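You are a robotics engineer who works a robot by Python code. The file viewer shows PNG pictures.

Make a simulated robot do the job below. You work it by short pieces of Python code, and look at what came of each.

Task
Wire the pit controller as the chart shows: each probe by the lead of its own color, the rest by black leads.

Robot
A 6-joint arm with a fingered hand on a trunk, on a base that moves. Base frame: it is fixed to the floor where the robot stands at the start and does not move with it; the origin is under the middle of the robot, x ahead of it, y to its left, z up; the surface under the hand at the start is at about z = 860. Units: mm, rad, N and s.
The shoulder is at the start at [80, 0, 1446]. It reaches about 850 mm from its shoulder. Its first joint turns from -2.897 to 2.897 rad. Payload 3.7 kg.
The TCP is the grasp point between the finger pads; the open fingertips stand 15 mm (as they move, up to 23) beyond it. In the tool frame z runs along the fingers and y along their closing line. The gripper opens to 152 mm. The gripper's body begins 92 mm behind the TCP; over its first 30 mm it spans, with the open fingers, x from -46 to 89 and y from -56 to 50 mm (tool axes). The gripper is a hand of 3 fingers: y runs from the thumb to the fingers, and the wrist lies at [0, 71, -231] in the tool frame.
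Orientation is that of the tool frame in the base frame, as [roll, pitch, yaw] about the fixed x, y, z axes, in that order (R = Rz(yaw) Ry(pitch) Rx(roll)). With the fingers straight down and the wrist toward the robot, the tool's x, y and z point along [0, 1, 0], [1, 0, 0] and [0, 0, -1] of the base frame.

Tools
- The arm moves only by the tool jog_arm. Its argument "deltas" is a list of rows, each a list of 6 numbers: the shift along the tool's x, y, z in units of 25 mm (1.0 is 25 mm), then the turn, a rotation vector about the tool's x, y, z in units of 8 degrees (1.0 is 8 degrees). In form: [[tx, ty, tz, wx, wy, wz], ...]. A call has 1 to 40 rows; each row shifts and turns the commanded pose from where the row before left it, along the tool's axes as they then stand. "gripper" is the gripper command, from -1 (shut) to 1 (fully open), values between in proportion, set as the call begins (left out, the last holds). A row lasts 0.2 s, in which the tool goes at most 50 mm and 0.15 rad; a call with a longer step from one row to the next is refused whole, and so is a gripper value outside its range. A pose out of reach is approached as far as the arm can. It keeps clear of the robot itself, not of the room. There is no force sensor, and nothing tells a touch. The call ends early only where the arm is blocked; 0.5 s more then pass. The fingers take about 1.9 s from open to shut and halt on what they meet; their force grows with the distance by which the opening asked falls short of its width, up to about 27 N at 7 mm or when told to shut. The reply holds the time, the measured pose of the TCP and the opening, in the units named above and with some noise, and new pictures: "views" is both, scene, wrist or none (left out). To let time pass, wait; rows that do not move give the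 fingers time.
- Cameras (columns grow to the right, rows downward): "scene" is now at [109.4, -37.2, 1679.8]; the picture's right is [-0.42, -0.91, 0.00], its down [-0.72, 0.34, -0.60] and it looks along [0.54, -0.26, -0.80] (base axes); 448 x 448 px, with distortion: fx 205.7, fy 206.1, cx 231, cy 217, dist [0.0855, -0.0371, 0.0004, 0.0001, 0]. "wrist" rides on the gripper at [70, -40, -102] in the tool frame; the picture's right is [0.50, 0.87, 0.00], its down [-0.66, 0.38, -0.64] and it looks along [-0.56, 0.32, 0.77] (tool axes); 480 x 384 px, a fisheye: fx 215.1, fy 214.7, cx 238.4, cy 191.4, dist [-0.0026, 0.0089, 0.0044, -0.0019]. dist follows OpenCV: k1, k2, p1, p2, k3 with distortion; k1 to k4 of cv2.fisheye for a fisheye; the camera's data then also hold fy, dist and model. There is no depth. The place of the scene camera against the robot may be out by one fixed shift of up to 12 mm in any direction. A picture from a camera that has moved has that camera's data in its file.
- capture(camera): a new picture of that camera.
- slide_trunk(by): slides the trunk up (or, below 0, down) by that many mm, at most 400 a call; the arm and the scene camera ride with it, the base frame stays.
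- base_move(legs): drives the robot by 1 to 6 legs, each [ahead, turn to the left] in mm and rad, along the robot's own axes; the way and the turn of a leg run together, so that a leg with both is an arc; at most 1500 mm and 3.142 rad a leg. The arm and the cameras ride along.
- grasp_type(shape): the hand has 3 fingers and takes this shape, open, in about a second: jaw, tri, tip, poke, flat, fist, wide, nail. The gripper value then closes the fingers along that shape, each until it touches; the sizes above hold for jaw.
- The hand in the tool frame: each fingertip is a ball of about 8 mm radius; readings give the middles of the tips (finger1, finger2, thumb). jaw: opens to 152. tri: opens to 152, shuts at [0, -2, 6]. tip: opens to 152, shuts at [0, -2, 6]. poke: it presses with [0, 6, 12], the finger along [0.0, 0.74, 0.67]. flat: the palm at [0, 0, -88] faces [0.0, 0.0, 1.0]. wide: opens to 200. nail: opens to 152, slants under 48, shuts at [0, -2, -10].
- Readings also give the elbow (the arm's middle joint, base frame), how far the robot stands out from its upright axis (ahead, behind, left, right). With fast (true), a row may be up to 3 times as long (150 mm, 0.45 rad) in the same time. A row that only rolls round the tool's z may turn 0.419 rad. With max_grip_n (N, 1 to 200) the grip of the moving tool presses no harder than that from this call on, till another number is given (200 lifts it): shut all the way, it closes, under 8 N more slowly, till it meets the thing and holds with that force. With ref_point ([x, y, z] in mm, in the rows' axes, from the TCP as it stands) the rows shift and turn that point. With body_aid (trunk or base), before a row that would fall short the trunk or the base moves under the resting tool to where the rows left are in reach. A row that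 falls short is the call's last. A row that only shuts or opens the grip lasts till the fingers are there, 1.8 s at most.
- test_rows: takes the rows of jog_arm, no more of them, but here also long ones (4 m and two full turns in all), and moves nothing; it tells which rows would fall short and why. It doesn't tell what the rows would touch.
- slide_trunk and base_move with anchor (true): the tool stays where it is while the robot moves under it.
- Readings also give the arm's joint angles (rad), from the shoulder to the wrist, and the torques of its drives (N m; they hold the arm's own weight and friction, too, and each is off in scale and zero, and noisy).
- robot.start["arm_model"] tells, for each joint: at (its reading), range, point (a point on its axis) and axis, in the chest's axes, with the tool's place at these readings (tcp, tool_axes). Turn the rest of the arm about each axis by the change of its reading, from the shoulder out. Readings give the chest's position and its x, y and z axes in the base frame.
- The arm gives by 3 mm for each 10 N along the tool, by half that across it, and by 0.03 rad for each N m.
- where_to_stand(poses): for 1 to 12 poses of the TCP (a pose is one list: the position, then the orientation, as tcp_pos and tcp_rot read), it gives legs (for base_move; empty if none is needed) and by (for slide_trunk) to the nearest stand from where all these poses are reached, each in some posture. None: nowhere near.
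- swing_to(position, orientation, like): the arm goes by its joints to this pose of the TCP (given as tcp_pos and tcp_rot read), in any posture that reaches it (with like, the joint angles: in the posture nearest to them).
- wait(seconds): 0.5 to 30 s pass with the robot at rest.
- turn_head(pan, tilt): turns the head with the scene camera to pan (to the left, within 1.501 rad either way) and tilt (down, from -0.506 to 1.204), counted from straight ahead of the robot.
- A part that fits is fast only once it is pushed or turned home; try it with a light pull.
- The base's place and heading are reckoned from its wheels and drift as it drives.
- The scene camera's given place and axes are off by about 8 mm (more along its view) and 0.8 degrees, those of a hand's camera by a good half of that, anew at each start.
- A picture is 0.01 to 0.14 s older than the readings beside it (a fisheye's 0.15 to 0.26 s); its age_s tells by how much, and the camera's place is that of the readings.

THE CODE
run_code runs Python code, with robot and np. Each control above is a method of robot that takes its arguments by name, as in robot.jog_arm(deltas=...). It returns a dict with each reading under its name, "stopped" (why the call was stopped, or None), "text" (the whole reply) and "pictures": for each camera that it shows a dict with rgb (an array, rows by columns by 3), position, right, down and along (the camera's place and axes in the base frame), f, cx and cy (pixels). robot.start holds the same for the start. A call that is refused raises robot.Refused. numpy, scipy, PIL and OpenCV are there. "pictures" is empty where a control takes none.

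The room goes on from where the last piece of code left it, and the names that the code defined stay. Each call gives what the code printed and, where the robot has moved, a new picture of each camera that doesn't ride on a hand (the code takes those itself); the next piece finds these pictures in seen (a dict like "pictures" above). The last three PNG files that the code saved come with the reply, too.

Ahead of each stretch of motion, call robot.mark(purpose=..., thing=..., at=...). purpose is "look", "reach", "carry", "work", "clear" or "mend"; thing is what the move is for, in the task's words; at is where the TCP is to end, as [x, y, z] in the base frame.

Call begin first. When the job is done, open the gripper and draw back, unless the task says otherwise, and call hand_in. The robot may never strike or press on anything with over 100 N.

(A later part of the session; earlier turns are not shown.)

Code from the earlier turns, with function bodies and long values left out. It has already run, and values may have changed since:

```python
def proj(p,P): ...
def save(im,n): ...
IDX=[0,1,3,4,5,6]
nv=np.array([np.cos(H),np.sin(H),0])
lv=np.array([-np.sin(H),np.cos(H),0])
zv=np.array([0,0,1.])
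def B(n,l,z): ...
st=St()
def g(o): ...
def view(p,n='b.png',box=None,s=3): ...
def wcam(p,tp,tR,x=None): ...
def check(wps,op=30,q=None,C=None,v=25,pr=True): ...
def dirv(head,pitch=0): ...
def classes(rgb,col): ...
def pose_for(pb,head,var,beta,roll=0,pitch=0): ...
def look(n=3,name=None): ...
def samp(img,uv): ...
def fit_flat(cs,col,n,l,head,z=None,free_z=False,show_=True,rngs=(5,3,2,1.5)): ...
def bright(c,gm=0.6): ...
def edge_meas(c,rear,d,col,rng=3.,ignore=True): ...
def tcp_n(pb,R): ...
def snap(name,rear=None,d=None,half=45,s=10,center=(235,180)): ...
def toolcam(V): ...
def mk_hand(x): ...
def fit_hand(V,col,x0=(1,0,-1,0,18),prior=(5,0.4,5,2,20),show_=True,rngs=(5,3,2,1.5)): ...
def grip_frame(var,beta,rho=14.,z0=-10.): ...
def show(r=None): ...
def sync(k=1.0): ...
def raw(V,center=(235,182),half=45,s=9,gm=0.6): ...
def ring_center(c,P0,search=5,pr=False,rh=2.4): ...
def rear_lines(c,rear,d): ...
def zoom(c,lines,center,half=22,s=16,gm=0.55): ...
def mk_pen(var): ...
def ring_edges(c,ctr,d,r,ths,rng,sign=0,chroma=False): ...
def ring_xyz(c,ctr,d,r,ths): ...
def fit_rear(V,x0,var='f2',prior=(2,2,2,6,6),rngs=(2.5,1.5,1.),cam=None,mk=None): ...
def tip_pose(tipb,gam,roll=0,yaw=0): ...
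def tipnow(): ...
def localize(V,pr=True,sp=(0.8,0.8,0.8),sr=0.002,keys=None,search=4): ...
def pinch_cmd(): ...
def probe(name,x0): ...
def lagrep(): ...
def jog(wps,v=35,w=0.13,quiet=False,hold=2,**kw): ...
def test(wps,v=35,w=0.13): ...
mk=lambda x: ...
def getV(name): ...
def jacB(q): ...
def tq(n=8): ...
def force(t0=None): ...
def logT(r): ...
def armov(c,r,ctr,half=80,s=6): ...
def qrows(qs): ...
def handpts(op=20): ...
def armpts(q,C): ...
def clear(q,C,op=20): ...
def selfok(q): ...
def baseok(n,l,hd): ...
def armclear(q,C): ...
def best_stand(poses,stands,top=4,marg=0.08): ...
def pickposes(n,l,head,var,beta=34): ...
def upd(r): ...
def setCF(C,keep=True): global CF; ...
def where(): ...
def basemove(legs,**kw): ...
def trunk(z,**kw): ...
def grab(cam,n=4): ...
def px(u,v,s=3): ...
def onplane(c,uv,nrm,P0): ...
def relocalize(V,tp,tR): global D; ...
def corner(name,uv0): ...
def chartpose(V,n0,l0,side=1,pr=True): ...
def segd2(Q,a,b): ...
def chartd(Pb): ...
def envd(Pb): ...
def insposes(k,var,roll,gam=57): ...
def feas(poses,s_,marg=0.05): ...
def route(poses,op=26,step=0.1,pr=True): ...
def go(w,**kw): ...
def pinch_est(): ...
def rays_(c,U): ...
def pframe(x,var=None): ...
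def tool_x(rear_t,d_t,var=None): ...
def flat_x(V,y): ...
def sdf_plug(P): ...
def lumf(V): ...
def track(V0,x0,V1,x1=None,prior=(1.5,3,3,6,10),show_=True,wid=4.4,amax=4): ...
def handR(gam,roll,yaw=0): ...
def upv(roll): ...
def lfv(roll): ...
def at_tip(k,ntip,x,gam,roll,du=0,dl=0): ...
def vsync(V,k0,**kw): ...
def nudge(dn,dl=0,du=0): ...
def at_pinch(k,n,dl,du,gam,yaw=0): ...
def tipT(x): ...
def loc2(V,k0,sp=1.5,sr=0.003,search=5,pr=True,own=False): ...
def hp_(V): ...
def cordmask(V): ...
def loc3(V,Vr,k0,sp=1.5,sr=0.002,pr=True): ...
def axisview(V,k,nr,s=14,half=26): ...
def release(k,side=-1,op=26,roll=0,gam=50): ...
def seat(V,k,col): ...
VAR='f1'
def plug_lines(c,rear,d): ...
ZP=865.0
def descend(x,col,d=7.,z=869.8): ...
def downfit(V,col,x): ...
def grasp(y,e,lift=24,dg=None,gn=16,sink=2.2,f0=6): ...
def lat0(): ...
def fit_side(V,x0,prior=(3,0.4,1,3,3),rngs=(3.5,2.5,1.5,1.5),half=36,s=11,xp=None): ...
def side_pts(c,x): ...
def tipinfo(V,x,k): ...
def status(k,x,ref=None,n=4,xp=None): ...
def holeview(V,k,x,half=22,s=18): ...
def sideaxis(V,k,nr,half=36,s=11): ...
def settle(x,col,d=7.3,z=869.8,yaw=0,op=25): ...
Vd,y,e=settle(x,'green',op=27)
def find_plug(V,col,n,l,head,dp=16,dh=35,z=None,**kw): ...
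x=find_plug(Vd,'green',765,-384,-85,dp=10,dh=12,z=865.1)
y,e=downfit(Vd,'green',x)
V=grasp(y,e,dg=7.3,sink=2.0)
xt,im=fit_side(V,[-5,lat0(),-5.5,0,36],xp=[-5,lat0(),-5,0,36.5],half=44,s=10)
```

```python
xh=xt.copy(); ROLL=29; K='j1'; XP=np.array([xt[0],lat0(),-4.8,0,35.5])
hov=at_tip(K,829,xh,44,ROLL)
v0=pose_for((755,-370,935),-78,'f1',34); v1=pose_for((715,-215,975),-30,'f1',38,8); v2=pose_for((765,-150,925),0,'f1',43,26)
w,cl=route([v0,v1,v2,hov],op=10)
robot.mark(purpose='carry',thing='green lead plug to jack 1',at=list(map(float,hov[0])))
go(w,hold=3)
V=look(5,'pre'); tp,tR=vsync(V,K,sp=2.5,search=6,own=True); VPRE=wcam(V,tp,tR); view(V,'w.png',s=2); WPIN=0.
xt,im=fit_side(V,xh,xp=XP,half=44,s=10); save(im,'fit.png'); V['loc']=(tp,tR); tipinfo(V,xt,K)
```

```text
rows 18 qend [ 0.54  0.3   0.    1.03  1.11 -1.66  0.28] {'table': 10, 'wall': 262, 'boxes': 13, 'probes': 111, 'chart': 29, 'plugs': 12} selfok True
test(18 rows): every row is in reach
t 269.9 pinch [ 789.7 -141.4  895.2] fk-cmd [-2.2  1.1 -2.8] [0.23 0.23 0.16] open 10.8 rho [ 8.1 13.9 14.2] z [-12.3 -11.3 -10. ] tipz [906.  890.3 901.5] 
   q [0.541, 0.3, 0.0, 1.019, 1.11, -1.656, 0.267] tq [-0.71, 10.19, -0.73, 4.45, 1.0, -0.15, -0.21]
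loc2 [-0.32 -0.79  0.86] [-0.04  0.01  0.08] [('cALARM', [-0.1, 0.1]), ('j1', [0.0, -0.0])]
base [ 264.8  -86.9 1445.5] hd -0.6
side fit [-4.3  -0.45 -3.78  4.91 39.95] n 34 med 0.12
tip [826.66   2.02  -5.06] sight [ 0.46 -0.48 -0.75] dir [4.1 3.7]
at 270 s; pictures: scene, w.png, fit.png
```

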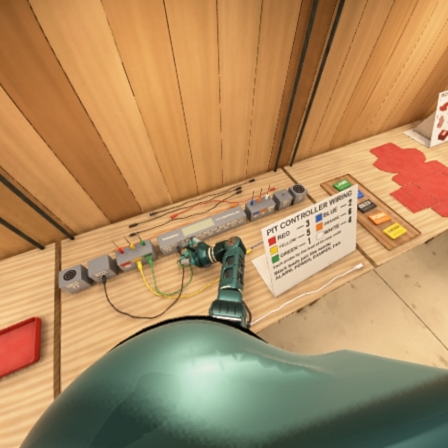

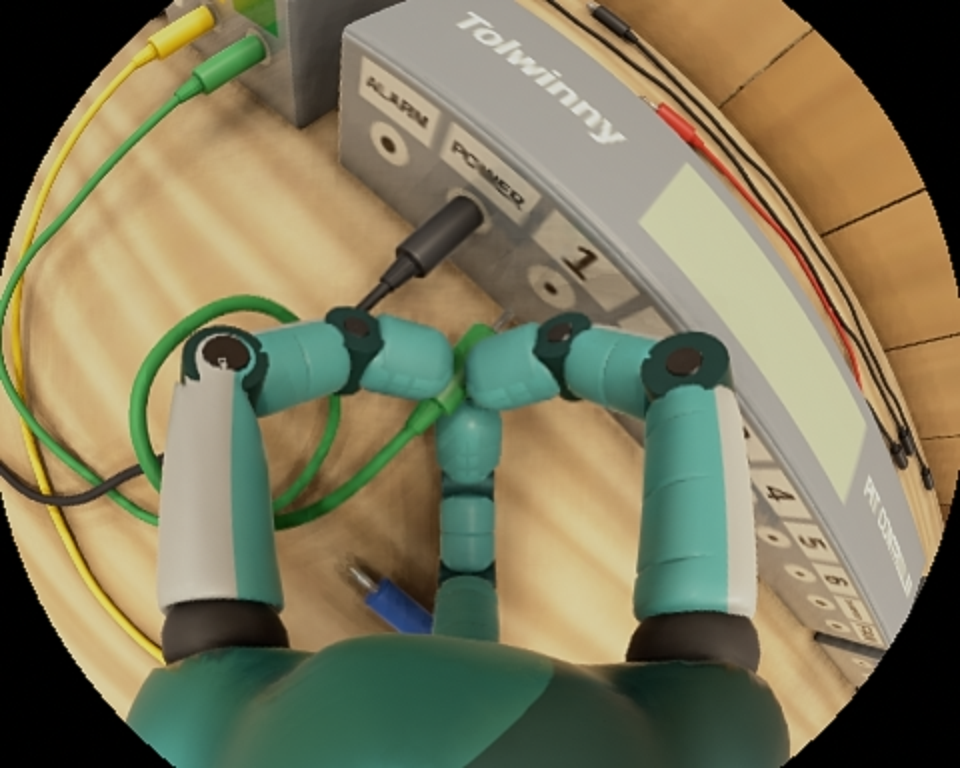

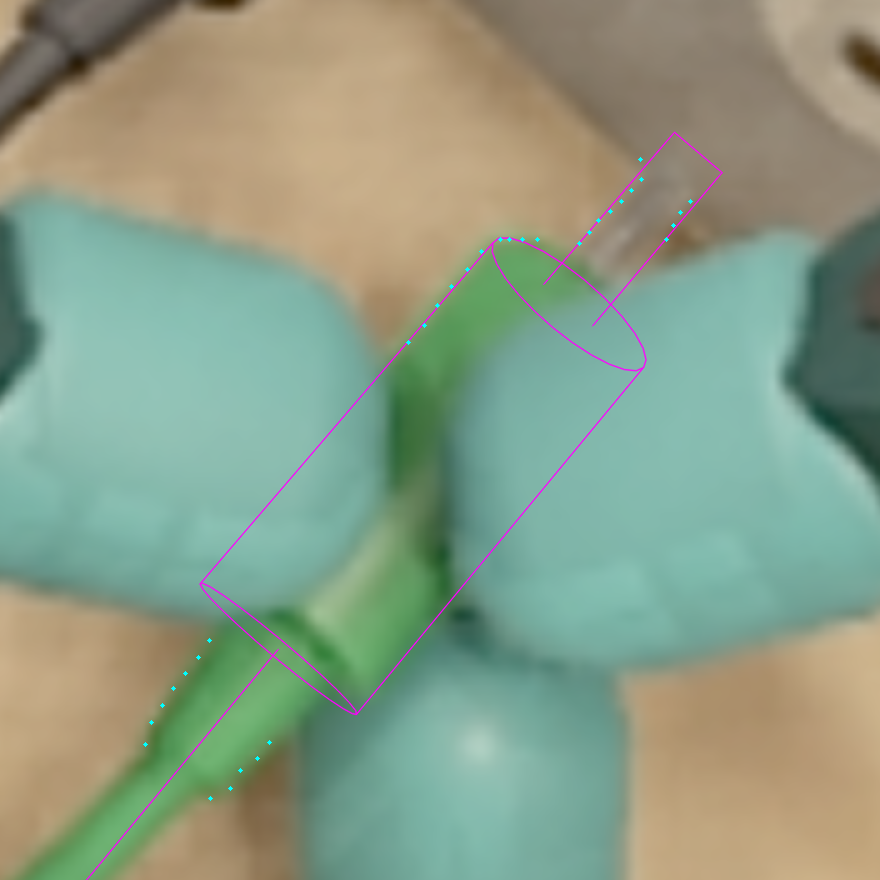

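```python
import inspect
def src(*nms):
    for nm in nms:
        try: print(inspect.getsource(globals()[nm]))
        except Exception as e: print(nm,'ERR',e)
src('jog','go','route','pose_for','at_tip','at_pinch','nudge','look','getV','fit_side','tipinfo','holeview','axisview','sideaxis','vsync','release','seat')
```

```text
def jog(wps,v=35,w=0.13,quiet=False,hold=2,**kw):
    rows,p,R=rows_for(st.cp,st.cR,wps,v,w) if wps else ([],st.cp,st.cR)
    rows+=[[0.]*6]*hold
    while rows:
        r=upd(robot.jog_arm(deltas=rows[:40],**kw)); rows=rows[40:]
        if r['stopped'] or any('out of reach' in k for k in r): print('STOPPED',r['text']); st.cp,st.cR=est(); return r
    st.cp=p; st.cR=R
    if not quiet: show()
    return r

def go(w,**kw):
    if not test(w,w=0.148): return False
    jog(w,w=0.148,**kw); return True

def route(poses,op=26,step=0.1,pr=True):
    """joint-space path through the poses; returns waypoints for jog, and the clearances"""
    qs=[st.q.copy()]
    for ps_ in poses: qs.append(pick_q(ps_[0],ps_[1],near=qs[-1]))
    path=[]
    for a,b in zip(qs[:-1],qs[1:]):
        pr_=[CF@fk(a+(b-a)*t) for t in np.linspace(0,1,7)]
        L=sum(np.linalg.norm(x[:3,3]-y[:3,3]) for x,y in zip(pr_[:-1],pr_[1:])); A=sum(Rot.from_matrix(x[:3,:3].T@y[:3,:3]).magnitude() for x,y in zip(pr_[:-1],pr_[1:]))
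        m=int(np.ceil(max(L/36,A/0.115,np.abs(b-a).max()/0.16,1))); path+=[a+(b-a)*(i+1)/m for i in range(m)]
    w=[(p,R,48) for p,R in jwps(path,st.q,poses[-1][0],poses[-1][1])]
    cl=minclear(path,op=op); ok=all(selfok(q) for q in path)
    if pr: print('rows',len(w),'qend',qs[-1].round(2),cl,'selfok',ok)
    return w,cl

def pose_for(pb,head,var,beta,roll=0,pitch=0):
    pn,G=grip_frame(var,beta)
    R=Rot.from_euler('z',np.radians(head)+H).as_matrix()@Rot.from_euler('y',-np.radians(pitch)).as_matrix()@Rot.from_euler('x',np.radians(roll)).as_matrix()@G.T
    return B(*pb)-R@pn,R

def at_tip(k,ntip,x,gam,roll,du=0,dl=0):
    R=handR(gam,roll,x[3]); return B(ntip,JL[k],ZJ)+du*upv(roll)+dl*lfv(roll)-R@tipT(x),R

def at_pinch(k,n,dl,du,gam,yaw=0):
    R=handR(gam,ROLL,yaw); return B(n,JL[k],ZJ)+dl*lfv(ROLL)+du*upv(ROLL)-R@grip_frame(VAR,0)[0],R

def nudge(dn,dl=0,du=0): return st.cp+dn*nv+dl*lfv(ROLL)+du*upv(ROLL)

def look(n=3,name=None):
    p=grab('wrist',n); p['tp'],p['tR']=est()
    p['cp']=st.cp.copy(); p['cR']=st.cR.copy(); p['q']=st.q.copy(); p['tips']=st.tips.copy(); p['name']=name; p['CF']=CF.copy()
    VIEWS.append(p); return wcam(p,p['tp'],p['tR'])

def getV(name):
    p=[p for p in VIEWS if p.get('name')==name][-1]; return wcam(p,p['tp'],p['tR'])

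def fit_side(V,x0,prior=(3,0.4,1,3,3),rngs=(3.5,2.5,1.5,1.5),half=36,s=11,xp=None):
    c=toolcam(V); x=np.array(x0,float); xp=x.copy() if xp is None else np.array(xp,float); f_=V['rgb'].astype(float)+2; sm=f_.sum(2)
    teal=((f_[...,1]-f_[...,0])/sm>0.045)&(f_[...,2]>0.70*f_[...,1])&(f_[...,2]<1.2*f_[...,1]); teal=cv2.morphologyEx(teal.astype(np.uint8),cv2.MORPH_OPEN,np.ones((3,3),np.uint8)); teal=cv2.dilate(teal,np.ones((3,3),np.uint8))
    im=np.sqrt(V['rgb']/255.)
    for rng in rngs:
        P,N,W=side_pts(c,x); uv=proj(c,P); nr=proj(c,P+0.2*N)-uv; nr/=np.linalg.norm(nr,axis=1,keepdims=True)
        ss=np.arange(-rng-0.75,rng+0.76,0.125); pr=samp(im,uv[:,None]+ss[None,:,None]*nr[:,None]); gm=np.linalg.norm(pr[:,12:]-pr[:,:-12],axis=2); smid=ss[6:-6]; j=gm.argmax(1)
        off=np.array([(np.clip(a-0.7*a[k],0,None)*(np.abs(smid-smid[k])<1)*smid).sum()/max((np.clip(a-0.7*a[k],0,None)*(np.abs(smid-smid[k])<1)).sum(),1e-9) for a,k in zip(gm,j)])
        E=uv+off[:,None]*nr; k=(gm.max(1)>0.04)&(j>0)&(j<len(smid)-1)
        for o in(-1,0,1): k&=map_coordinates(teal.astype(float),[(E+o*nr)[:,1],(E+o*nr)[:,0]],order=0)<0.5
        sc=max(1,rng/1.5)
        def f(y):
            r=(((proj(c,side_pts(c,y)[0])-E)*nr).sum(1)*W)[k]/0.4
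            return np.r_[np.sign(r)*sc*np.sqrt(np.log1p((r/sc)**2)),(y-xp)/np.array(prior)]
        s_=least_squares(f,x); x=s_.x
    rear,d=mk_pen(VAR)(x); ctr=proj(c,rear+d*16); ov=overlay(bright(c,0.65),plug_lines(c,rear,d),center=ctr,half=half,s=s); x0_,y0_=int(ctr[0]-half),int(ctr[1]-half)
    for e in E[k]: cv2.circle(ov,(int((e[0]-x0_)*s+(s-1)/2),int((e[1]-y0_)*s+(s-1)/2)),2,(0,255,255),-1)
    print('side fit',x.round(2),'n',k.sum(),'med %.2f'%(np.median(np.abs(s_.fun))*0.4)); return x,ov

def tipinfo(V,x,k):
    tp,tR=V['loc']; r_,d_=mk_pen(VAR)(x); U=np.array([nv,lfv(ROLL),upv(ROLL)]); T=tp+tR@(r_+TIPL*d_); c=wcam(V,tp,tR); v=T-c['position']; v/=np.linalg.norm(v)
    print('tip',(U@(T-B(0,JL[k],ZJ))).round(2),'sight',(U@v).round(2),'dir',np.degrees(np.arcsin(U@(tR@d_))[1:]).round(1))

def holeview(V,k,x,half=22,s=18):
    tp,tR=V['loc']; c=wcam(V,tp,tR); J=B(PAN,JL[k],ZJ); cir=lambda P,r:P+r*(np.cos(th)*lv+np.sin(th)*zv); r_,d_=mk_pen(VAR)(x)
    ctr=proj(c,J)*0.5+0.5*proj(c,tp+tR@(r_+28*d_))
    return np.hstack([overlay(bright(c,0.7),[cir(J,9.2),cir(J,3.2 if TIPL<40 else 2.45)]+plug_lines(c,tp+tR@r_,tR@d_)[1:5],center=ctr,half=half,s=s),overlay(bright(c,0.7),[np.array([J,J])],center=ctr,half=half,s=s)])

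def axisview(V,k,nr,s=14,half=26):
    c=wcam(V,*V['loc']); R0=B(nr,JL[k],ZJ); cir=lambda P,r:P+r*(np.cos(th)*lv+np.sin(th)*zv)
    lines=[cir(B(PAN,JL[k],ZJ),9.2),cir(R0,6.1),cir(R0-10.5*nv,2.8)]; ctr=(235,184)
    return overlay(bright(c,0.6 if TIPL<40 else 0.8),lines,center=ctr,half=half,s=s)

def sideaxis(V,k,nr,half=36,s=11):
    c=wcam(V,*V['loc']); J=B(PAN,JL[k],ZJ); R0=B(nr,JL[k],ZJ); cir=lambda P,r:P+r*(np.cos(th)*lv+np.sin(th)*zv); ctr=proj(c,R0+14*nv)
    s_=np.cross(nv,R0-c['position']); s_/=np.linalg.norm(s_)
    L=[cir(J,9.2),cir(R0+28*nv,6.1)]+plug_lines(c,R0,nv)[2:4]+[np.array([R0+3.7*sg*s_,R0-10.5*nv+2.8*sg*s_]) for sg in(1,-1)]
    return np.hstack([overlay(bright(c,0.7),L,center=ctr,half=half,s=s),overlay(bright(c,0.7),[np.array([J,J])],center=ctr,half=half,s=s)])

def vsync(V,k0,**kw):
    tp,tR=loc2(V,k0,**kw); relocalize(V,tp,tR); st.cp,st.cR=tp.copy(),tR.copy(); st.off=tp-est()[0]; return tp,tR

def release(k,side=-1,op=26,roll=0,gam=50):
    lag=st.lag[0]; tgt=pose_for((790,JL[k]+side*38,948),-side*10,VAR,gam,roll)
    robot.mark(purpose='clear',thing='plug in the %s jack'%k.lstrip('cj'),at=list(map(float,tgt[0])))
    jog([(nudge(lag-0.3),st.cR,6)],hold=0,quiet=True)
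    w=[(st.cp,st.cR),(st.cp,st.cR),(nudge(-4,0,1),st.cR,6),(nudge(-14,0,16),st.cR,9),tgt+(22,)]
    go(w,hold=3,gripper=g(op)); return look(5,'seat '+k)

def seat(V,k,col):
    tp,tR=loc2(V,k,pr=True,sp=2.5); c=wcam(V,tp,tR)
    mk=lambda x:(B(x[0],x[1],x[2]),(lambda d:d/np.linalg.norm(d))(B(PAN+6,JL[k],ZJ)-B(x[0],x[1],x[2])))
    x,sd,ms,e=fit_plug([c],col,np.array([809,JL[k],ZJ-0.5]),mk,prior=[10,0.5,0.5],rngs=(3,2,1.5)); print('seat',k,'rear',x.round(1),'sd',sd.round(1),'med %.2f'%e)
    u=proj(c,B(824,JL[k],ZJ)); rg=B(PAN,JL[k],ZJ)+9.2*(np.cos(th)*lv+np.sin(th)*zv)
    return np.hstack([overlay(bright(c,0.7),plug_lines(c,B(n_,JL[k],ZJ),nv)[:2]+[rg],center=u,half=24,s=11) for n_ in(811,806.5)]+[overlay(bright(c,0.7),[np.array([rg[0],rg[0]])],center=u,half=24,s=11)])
at 270 s; pictures: none, as the robot has not moved
```

```python
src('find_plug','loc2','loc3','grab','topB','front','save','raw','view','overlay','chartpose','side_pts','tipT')
print(xt, XP, K, ROLL, VAR, st.tips)
V,xt2,im=status(K,xt,1,n=6,xp=XP)
save(im,'a.png'); tipinfo(V,xt2,K); save(holeview(V,K,xt2),'b.png'); view(V,'c.png',s=2)
```

```text
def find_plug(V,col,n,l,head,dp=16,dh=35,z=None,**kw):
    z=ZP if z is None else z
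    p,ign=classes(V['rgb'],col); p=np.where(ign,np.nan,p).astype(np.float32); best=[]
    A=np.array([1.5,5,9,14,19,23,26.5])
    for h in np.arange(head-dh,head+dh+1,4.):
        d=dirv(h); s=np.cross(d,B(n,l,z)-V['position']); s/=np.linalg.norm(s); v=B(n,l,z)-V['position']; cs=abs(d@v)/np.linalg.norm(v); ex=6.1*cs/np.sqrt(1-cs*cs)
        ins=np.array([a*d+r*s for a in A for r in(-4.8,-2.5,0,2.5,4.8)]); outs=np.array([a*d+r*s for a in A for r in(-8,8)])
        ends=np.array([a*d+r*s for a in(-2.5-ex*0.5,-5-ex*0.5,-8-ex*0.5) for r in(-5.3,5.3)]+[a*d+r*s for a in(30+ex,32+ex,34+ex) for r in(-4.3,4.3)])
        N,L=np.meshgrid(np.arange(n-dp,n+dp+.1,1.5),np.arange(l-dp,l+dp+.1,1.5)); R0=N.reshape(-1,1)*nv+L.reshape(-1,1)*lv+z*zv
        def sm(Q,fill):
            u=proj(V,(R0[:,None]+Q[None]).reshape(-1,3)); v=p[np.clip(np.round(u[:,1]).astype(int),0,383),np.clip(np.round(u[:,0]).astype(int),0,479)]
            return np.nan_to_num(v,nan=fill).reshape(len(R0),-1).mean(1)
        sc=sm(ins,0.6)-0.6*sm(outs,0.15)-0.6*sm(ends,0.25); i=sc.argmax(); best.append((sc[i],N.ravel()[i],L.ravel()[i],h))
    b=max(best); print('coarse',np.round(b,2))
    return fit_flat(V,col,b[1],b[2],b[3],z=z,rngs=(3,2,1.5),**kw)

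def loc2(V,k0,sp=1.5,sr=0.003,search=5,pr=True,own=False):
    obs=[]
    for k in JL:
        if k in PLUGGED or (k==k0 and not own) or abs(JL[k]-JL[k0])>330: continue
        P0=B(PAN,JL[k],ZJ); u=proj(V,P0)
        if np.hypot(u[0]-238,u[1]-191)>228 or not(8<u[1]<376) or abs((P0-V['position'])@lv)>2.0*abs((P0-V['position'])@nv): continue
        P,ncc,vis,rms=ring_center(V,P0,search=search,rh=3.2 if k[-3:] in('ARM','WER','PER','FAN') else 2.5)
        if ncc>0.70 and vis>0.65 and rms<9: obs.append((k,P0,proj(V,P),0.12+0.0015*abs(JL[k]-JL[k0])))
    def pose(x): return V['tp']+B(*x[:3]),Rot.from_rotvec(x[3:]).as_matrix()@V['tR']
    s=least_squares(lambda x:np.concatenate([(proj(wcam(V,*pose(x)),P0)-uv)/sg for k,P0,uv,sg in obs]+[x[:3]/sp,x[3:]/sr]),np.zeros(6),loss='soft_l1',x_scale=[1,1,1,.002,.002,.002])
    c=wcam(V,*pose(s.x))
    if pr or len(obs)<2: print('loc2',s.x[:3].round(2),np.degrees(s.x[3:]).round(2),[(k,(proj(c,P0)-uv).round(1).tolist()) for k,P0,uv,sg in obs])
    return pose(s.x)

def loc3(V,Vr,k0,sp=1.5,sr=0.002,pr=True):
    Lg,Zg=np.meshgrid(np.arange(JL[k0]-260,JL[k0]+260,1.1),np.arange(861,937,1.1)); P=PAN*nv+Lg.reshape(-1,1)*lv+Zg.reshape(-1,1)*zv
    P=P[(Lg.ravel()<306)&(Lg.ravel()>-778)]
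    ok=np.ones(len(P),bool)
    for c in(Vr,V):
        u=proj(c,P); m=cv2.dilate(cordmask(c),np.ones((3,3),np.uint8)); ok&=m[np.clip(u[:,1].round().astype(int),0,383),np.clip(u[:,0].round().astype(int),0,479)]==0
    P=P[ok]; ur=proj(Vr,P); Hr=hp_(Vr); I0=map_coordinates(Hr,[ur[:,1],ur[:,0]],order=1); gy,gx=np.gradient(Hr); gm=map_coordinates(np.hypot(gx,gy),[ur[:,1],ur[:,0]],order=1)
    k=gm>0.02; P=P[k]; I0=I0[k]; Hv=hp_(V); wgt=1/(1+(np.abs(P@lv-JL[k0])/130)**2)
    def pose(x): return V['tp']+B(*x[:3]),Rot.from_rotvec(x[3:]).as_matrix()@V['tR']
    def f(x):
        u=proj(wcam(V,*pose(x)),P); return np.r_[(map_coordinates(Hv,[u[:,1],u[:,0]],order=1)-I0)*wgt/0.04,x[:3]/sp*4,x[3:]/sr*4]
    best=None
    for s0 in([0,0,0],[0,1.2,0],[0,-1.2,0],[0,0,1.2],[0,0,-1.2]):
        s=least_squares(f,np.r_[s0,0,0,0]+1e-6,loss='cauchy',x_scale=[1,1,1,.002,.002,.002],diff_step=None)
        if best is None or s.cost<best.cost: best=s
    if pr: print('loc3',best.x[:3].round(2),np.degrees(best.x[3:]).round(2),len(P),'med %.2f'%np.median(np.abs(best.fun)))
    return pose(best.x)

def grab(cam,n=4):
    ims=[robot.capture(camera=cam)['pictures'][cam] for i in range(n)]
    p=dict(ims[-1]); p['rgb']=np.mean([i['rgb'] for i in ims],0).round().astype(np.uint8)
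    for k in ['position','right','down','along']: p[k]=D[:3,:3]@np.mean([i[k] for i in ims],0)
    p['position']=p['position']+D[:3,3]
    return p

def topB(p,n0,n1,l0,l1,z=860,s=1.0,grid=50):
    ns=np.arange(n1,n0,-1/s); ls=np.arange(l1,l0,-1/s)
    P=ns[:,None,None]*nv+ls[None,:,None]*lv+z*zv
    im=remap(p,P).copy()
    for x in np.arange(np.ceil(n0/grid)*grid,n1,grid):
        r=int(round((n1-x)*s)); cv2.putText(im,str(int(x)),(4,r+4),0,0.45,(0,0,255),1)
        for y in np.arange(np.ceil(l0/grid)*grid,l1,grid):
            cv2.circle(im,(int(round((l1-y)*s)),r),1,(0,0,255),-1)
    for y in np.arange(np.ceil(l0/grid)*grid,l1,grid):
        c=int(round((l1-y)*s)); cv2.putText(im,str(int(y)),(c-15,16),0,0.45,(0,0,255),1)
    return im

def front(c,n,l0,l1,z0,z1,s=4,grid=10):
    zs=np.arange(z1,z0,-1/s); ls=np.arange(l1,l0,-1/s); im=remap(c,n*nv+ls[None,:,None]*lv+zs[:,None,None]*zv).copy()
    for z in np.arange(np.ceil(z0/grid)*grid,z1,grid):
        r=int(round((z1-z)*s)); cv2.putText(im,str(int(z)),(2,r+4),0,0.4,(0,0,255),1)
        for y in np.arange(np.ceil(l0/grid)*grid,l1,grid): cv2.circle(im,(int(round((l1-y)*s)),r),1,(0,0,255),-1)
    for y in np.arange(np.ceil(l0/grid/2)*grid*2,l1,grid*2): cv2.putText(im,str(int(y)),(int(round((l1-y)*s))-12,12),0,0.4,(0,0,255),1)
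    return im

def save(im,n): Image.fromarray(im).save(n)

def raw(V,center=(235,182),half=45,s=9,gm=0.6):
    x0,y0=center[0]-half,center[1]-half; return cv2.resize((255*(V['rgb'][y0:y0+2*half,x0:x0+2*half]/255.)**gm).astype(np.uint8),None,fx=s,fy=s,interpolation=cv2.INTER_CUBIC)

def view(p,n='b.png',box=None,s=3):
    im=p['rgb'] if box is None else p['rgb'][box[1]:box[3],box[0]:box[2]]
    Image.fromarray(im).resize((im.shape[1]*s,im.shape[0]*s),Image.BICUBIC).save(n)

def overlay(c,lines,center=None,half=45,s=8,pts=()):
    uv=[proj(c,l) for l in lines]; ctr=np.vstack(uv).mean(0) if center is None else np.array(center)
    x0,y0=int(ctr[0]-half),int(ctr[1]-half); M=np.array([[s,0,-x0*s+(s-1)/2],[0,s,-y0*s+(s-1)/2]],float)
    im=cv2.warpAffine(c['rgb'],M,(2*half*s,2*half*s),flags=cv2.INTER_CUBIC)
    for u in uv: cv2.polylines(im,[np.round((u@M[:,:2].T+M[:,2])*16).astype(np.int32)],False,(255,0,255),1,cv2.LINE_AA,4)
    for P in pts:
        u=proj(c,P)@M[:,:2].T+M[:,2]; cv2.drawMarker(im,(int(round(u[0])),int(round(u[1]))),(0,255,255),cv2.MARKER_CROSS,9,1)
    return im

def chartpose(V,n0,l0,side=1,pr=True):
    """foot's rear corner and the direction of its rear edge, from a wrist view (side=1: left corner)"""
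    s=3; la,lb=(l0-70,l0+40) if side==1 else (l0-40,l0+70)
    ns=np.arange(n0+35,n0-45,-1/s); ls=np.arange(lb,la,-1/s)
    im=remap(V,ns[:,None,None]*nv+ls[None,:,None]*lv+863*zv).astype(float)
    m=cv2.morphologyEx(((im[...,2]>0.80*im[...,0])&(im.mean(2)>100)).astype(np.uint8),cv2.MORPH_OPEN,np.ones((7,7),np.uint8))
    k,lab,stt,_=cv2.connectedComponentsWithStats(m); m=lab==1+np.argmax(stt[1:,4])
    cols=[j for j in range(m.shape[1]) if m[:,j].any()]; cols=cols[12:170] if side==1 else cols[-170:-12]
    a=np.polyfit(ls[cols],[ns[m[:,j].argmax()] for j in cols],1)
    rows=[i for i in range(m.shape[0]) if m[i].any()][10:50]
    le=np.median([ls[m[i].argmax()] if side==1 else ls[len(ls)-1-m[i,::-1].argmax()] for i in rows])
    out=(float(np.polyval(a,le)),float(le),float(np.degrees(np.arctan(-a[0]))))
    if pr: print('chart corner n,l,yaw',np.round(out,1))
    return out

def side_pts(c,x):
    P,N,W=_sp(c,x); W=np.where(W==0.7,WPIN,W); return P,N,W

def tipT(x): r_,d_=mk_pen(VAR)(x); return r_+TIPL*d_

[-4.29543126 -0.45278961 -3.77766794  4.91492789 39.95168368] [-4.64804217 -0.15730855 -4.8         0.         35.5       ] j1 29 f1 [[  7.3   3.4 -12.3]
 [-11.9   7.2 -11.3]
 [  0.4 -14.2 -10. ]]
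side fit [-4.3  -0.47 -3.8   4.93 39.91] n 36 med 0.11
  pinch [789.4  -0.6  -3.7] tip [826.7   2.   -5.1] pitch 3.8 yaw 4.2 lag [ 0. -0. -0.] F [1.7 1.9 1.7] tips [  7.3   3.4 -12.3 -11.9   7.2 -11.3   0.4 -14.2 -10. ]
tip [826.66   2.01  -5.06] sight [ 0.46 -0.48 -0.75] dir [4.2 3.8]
at 270 s; pictures: a.png, b.png, c.png
```

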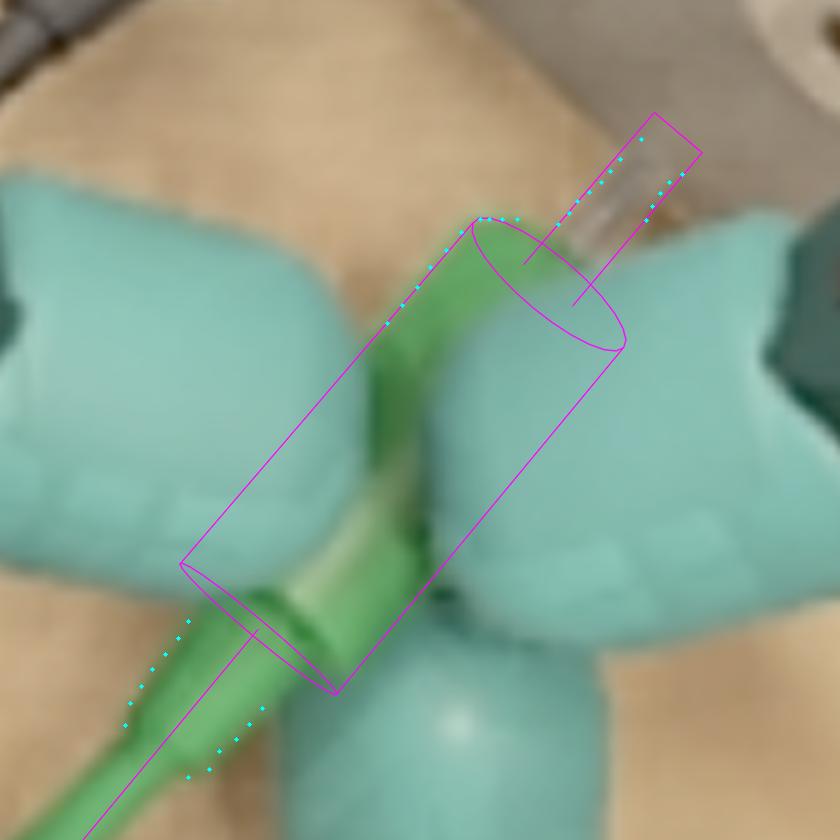

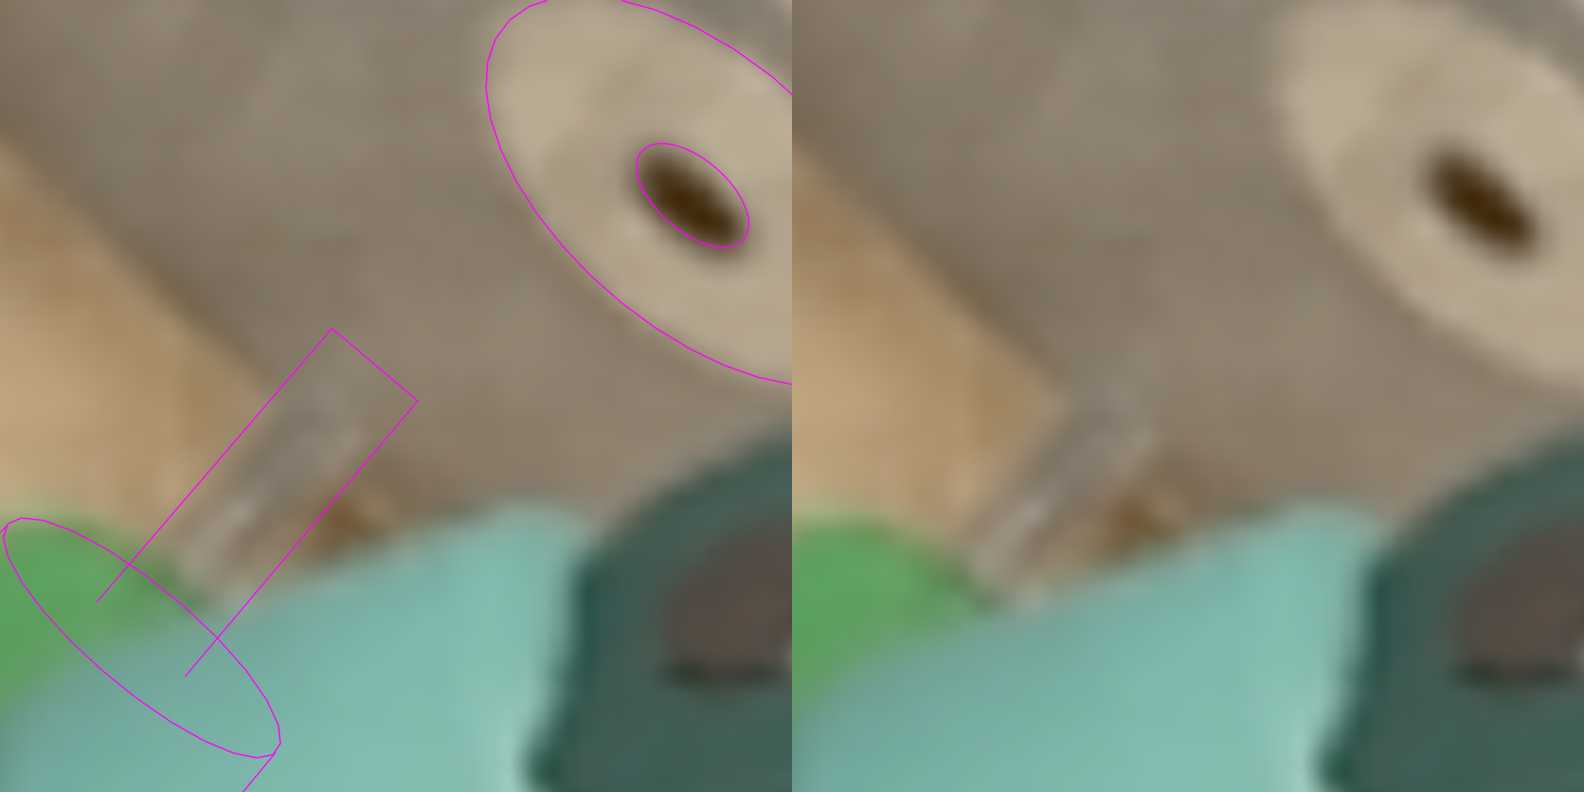

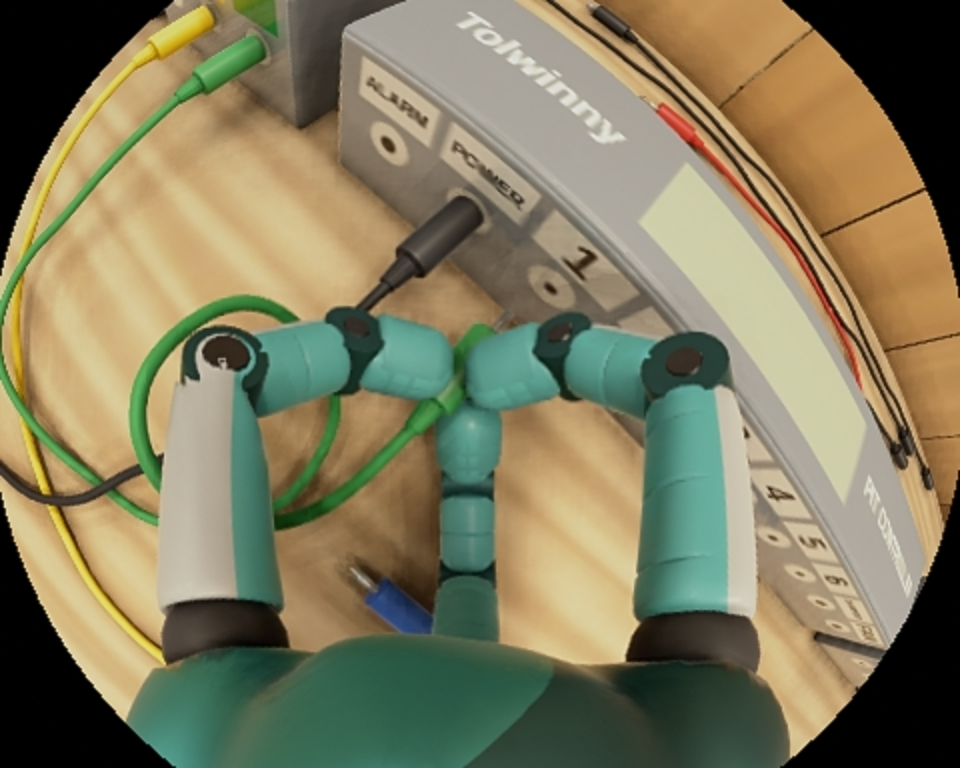

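```python
ims=[]
for yw in (4.9,2.5,0.0):
    xp_=np.array([-4.3,-0.3,-4.2,yw,42.])
    x_,im=fit_side(V,[-4.3,-0.45,-3.8,yw,40+(4.9-yw)*1.5],prior=(3,0.4,1,0.05,30),rngs=(2,1.5,1.5),xp=xp_,half=36,s=9)
    tipinfo(V,x_,K); ims.append(im)
save(np.hstack(ims),'a.png')
```

```text
side fit [-4.29 -0.48 -3.82  4.9  40.13] n 36 med 0.08
tip [826.67   1.98  -5.21] sight [ 0.46 -0.48 -0.75] dir [4.1 3.6]
side fit [-3.49 -0.39 -4.01  2.5  44.08] n 33 med 0.06
tip [827.36   0.33  -7.98] sight [ 0.46 -0.48 -0.75] dir [ 1.7 -0.4]
side fit [-3.76 -0.4  -4.3   0.   47.95] n 28 med 0.08
tip [826.72  -1.47 -10.8 ] sight [ 0.44 -0.48 -0.75] dir [-0.7 -4.3]
at 270 s; pictures: a.png
```

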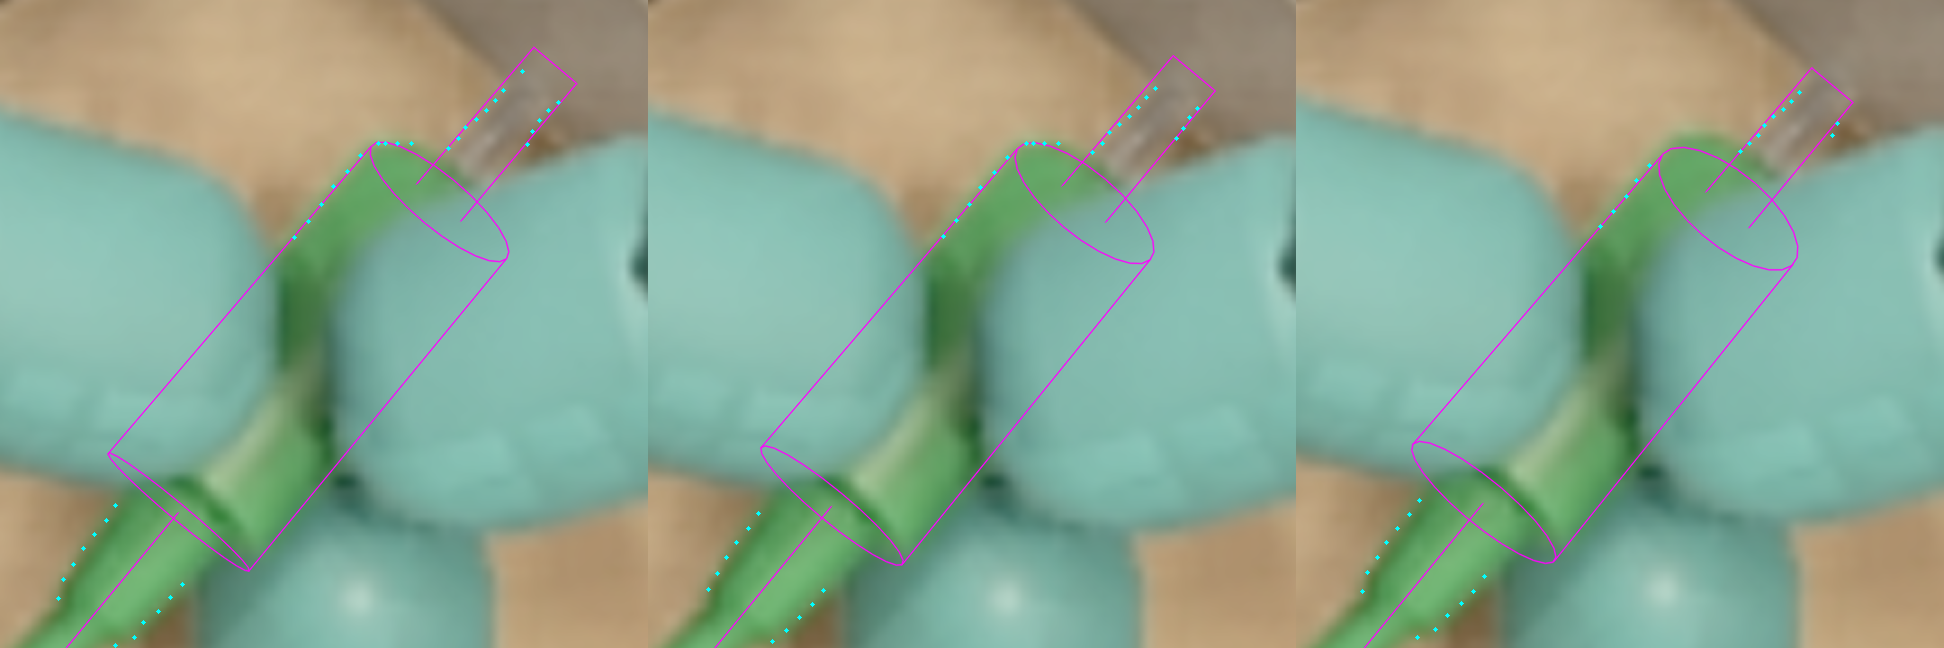

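```python
XP=np.array([-3.5,-0.39,-4.0,2.5,44.1]); xt=XP.copy()
robot.mark(purpose='carry',thing='green plug to jack 1',at=list(map(float,nudge(8.6,-0.3,8))))
jog([(nudge(8.6,-0.3,8.0),st.cR,5)],hold=3,quiet=True)
T0q=np.array(st.r['joint torques'])[IDX]
V,x_,im=status(K,xt,None,n=6)
x_,im=fit_side(V,xt,prior=(3,0.4,1,0.7,10),rngs=(2,1.5,1.5),xp=XP); tipinfo(V,x_,K)
save(im,'a.png'); save(holeview(V,K,x_),'b.png')
```

```text
pinch [798.   -1.1   4.7] tip [835.9  -0.2   0.5] pitch -0.4 yaw 1.7 lag [-0.  -0.2  0.4] F [0. 0. 0.] tips [  7.3   3.4 -12.3 -11.9   7.2 -11.3   0.4 -14.2 -10. ]
side fit [-3.12 -0.37 -4.04  2.58 43.51] n 31 med 0.05
tip [836.34  -0.1    0.81] sight [ 0.46 -0.48 -0.75] dir [1.8 0.2]
at 272 s; pictures: scene, a.png, b.png
```

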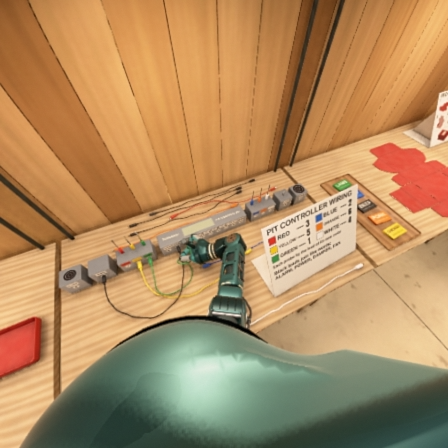

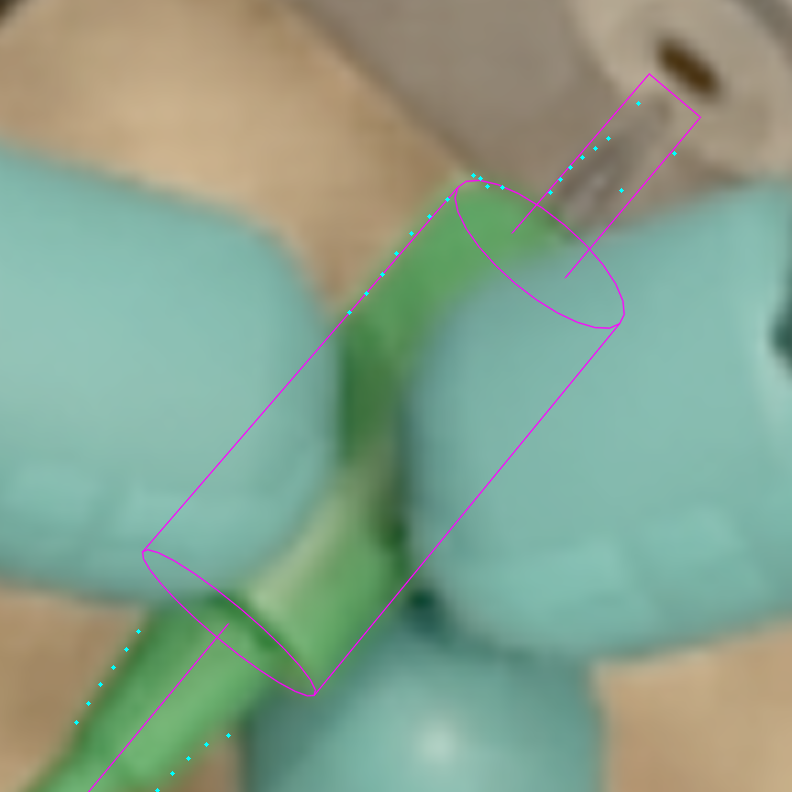

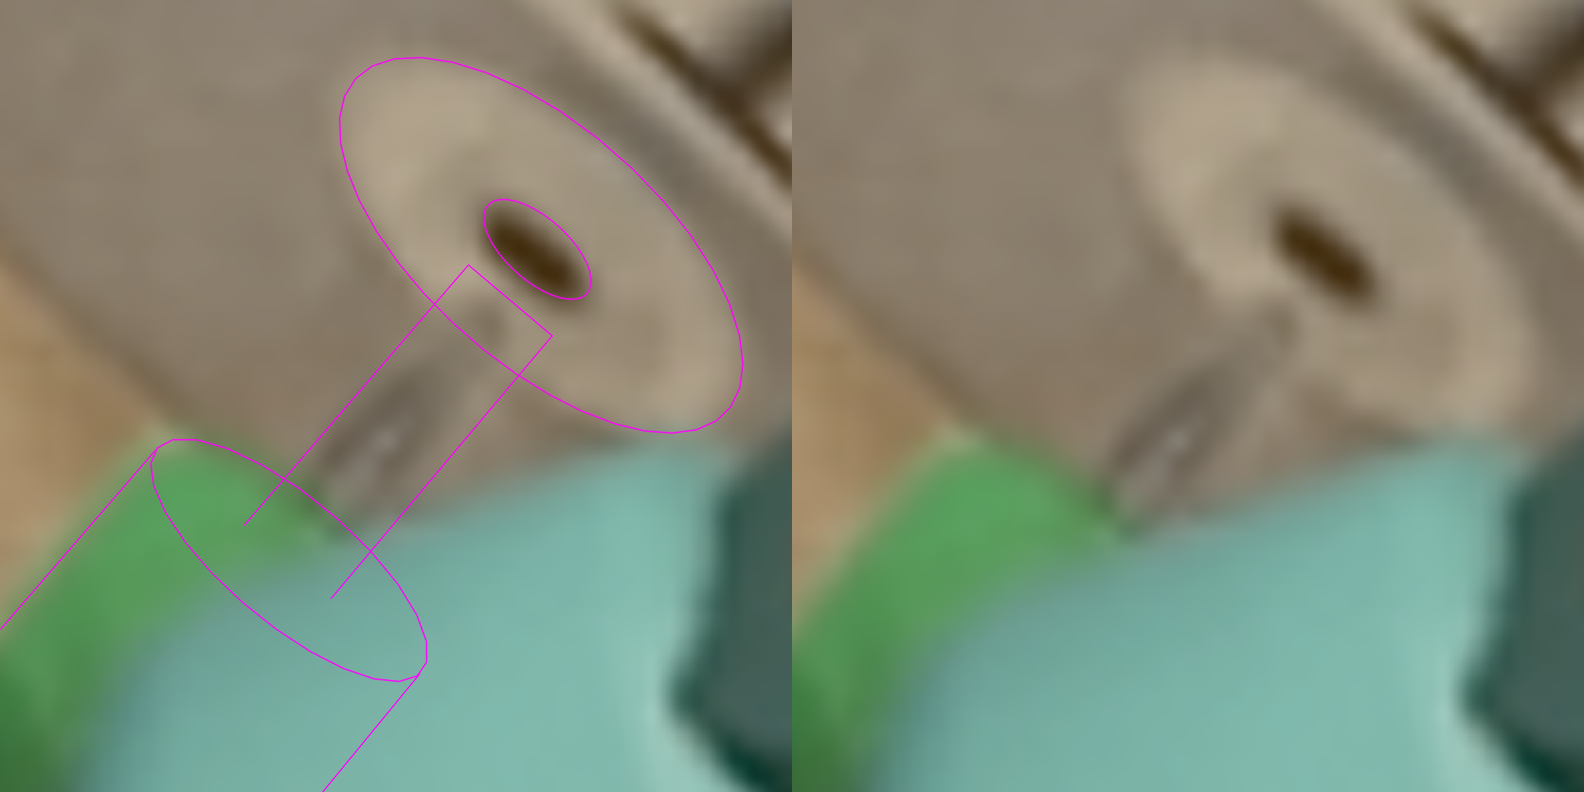

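```python
XP=x_.copy(); xt=x_.copy()
robot.mark(purpose='work',thing='push green plug into jack 1',at=list(map(float,nudge(20))))
jog([(nudge(7.5,0.1,-0.6),st.cR,3)],hold=3,quiet=True)
V,x_,im=status(K,xt,None,n=6)
x_,im=fit_side(V,xt,prior=(3,0.4,1,2,10),rngs=(2,1.5,1.5),xp=XP); tipinfo(V,x_,K)
save(sideaxis(V,K,802),'a.png'); save(holeview(V,K,x_),'b.png')
```

```text
pinch [804.8  -0.6   4.3] tip [843.1   0.5   0.3] pitch 0.2 yaw 1.9 lag [-0.7  0.2  0.6] F [2.8 0.6 0.1] tips [  6.9   4.5 -13.4 -11.9   7.2 -11.3   0.4 -14.2 -10. ]
side fit [-3.5  -0.38 -3.85  2.17 42.43] n 32 med 0.05
tip [842.81   0.17   1.26] sight [ 0.46 -0.48 -0.74] dir [1.5 1.3]
at 273 s; pictures: scene, a.png, b.png
```

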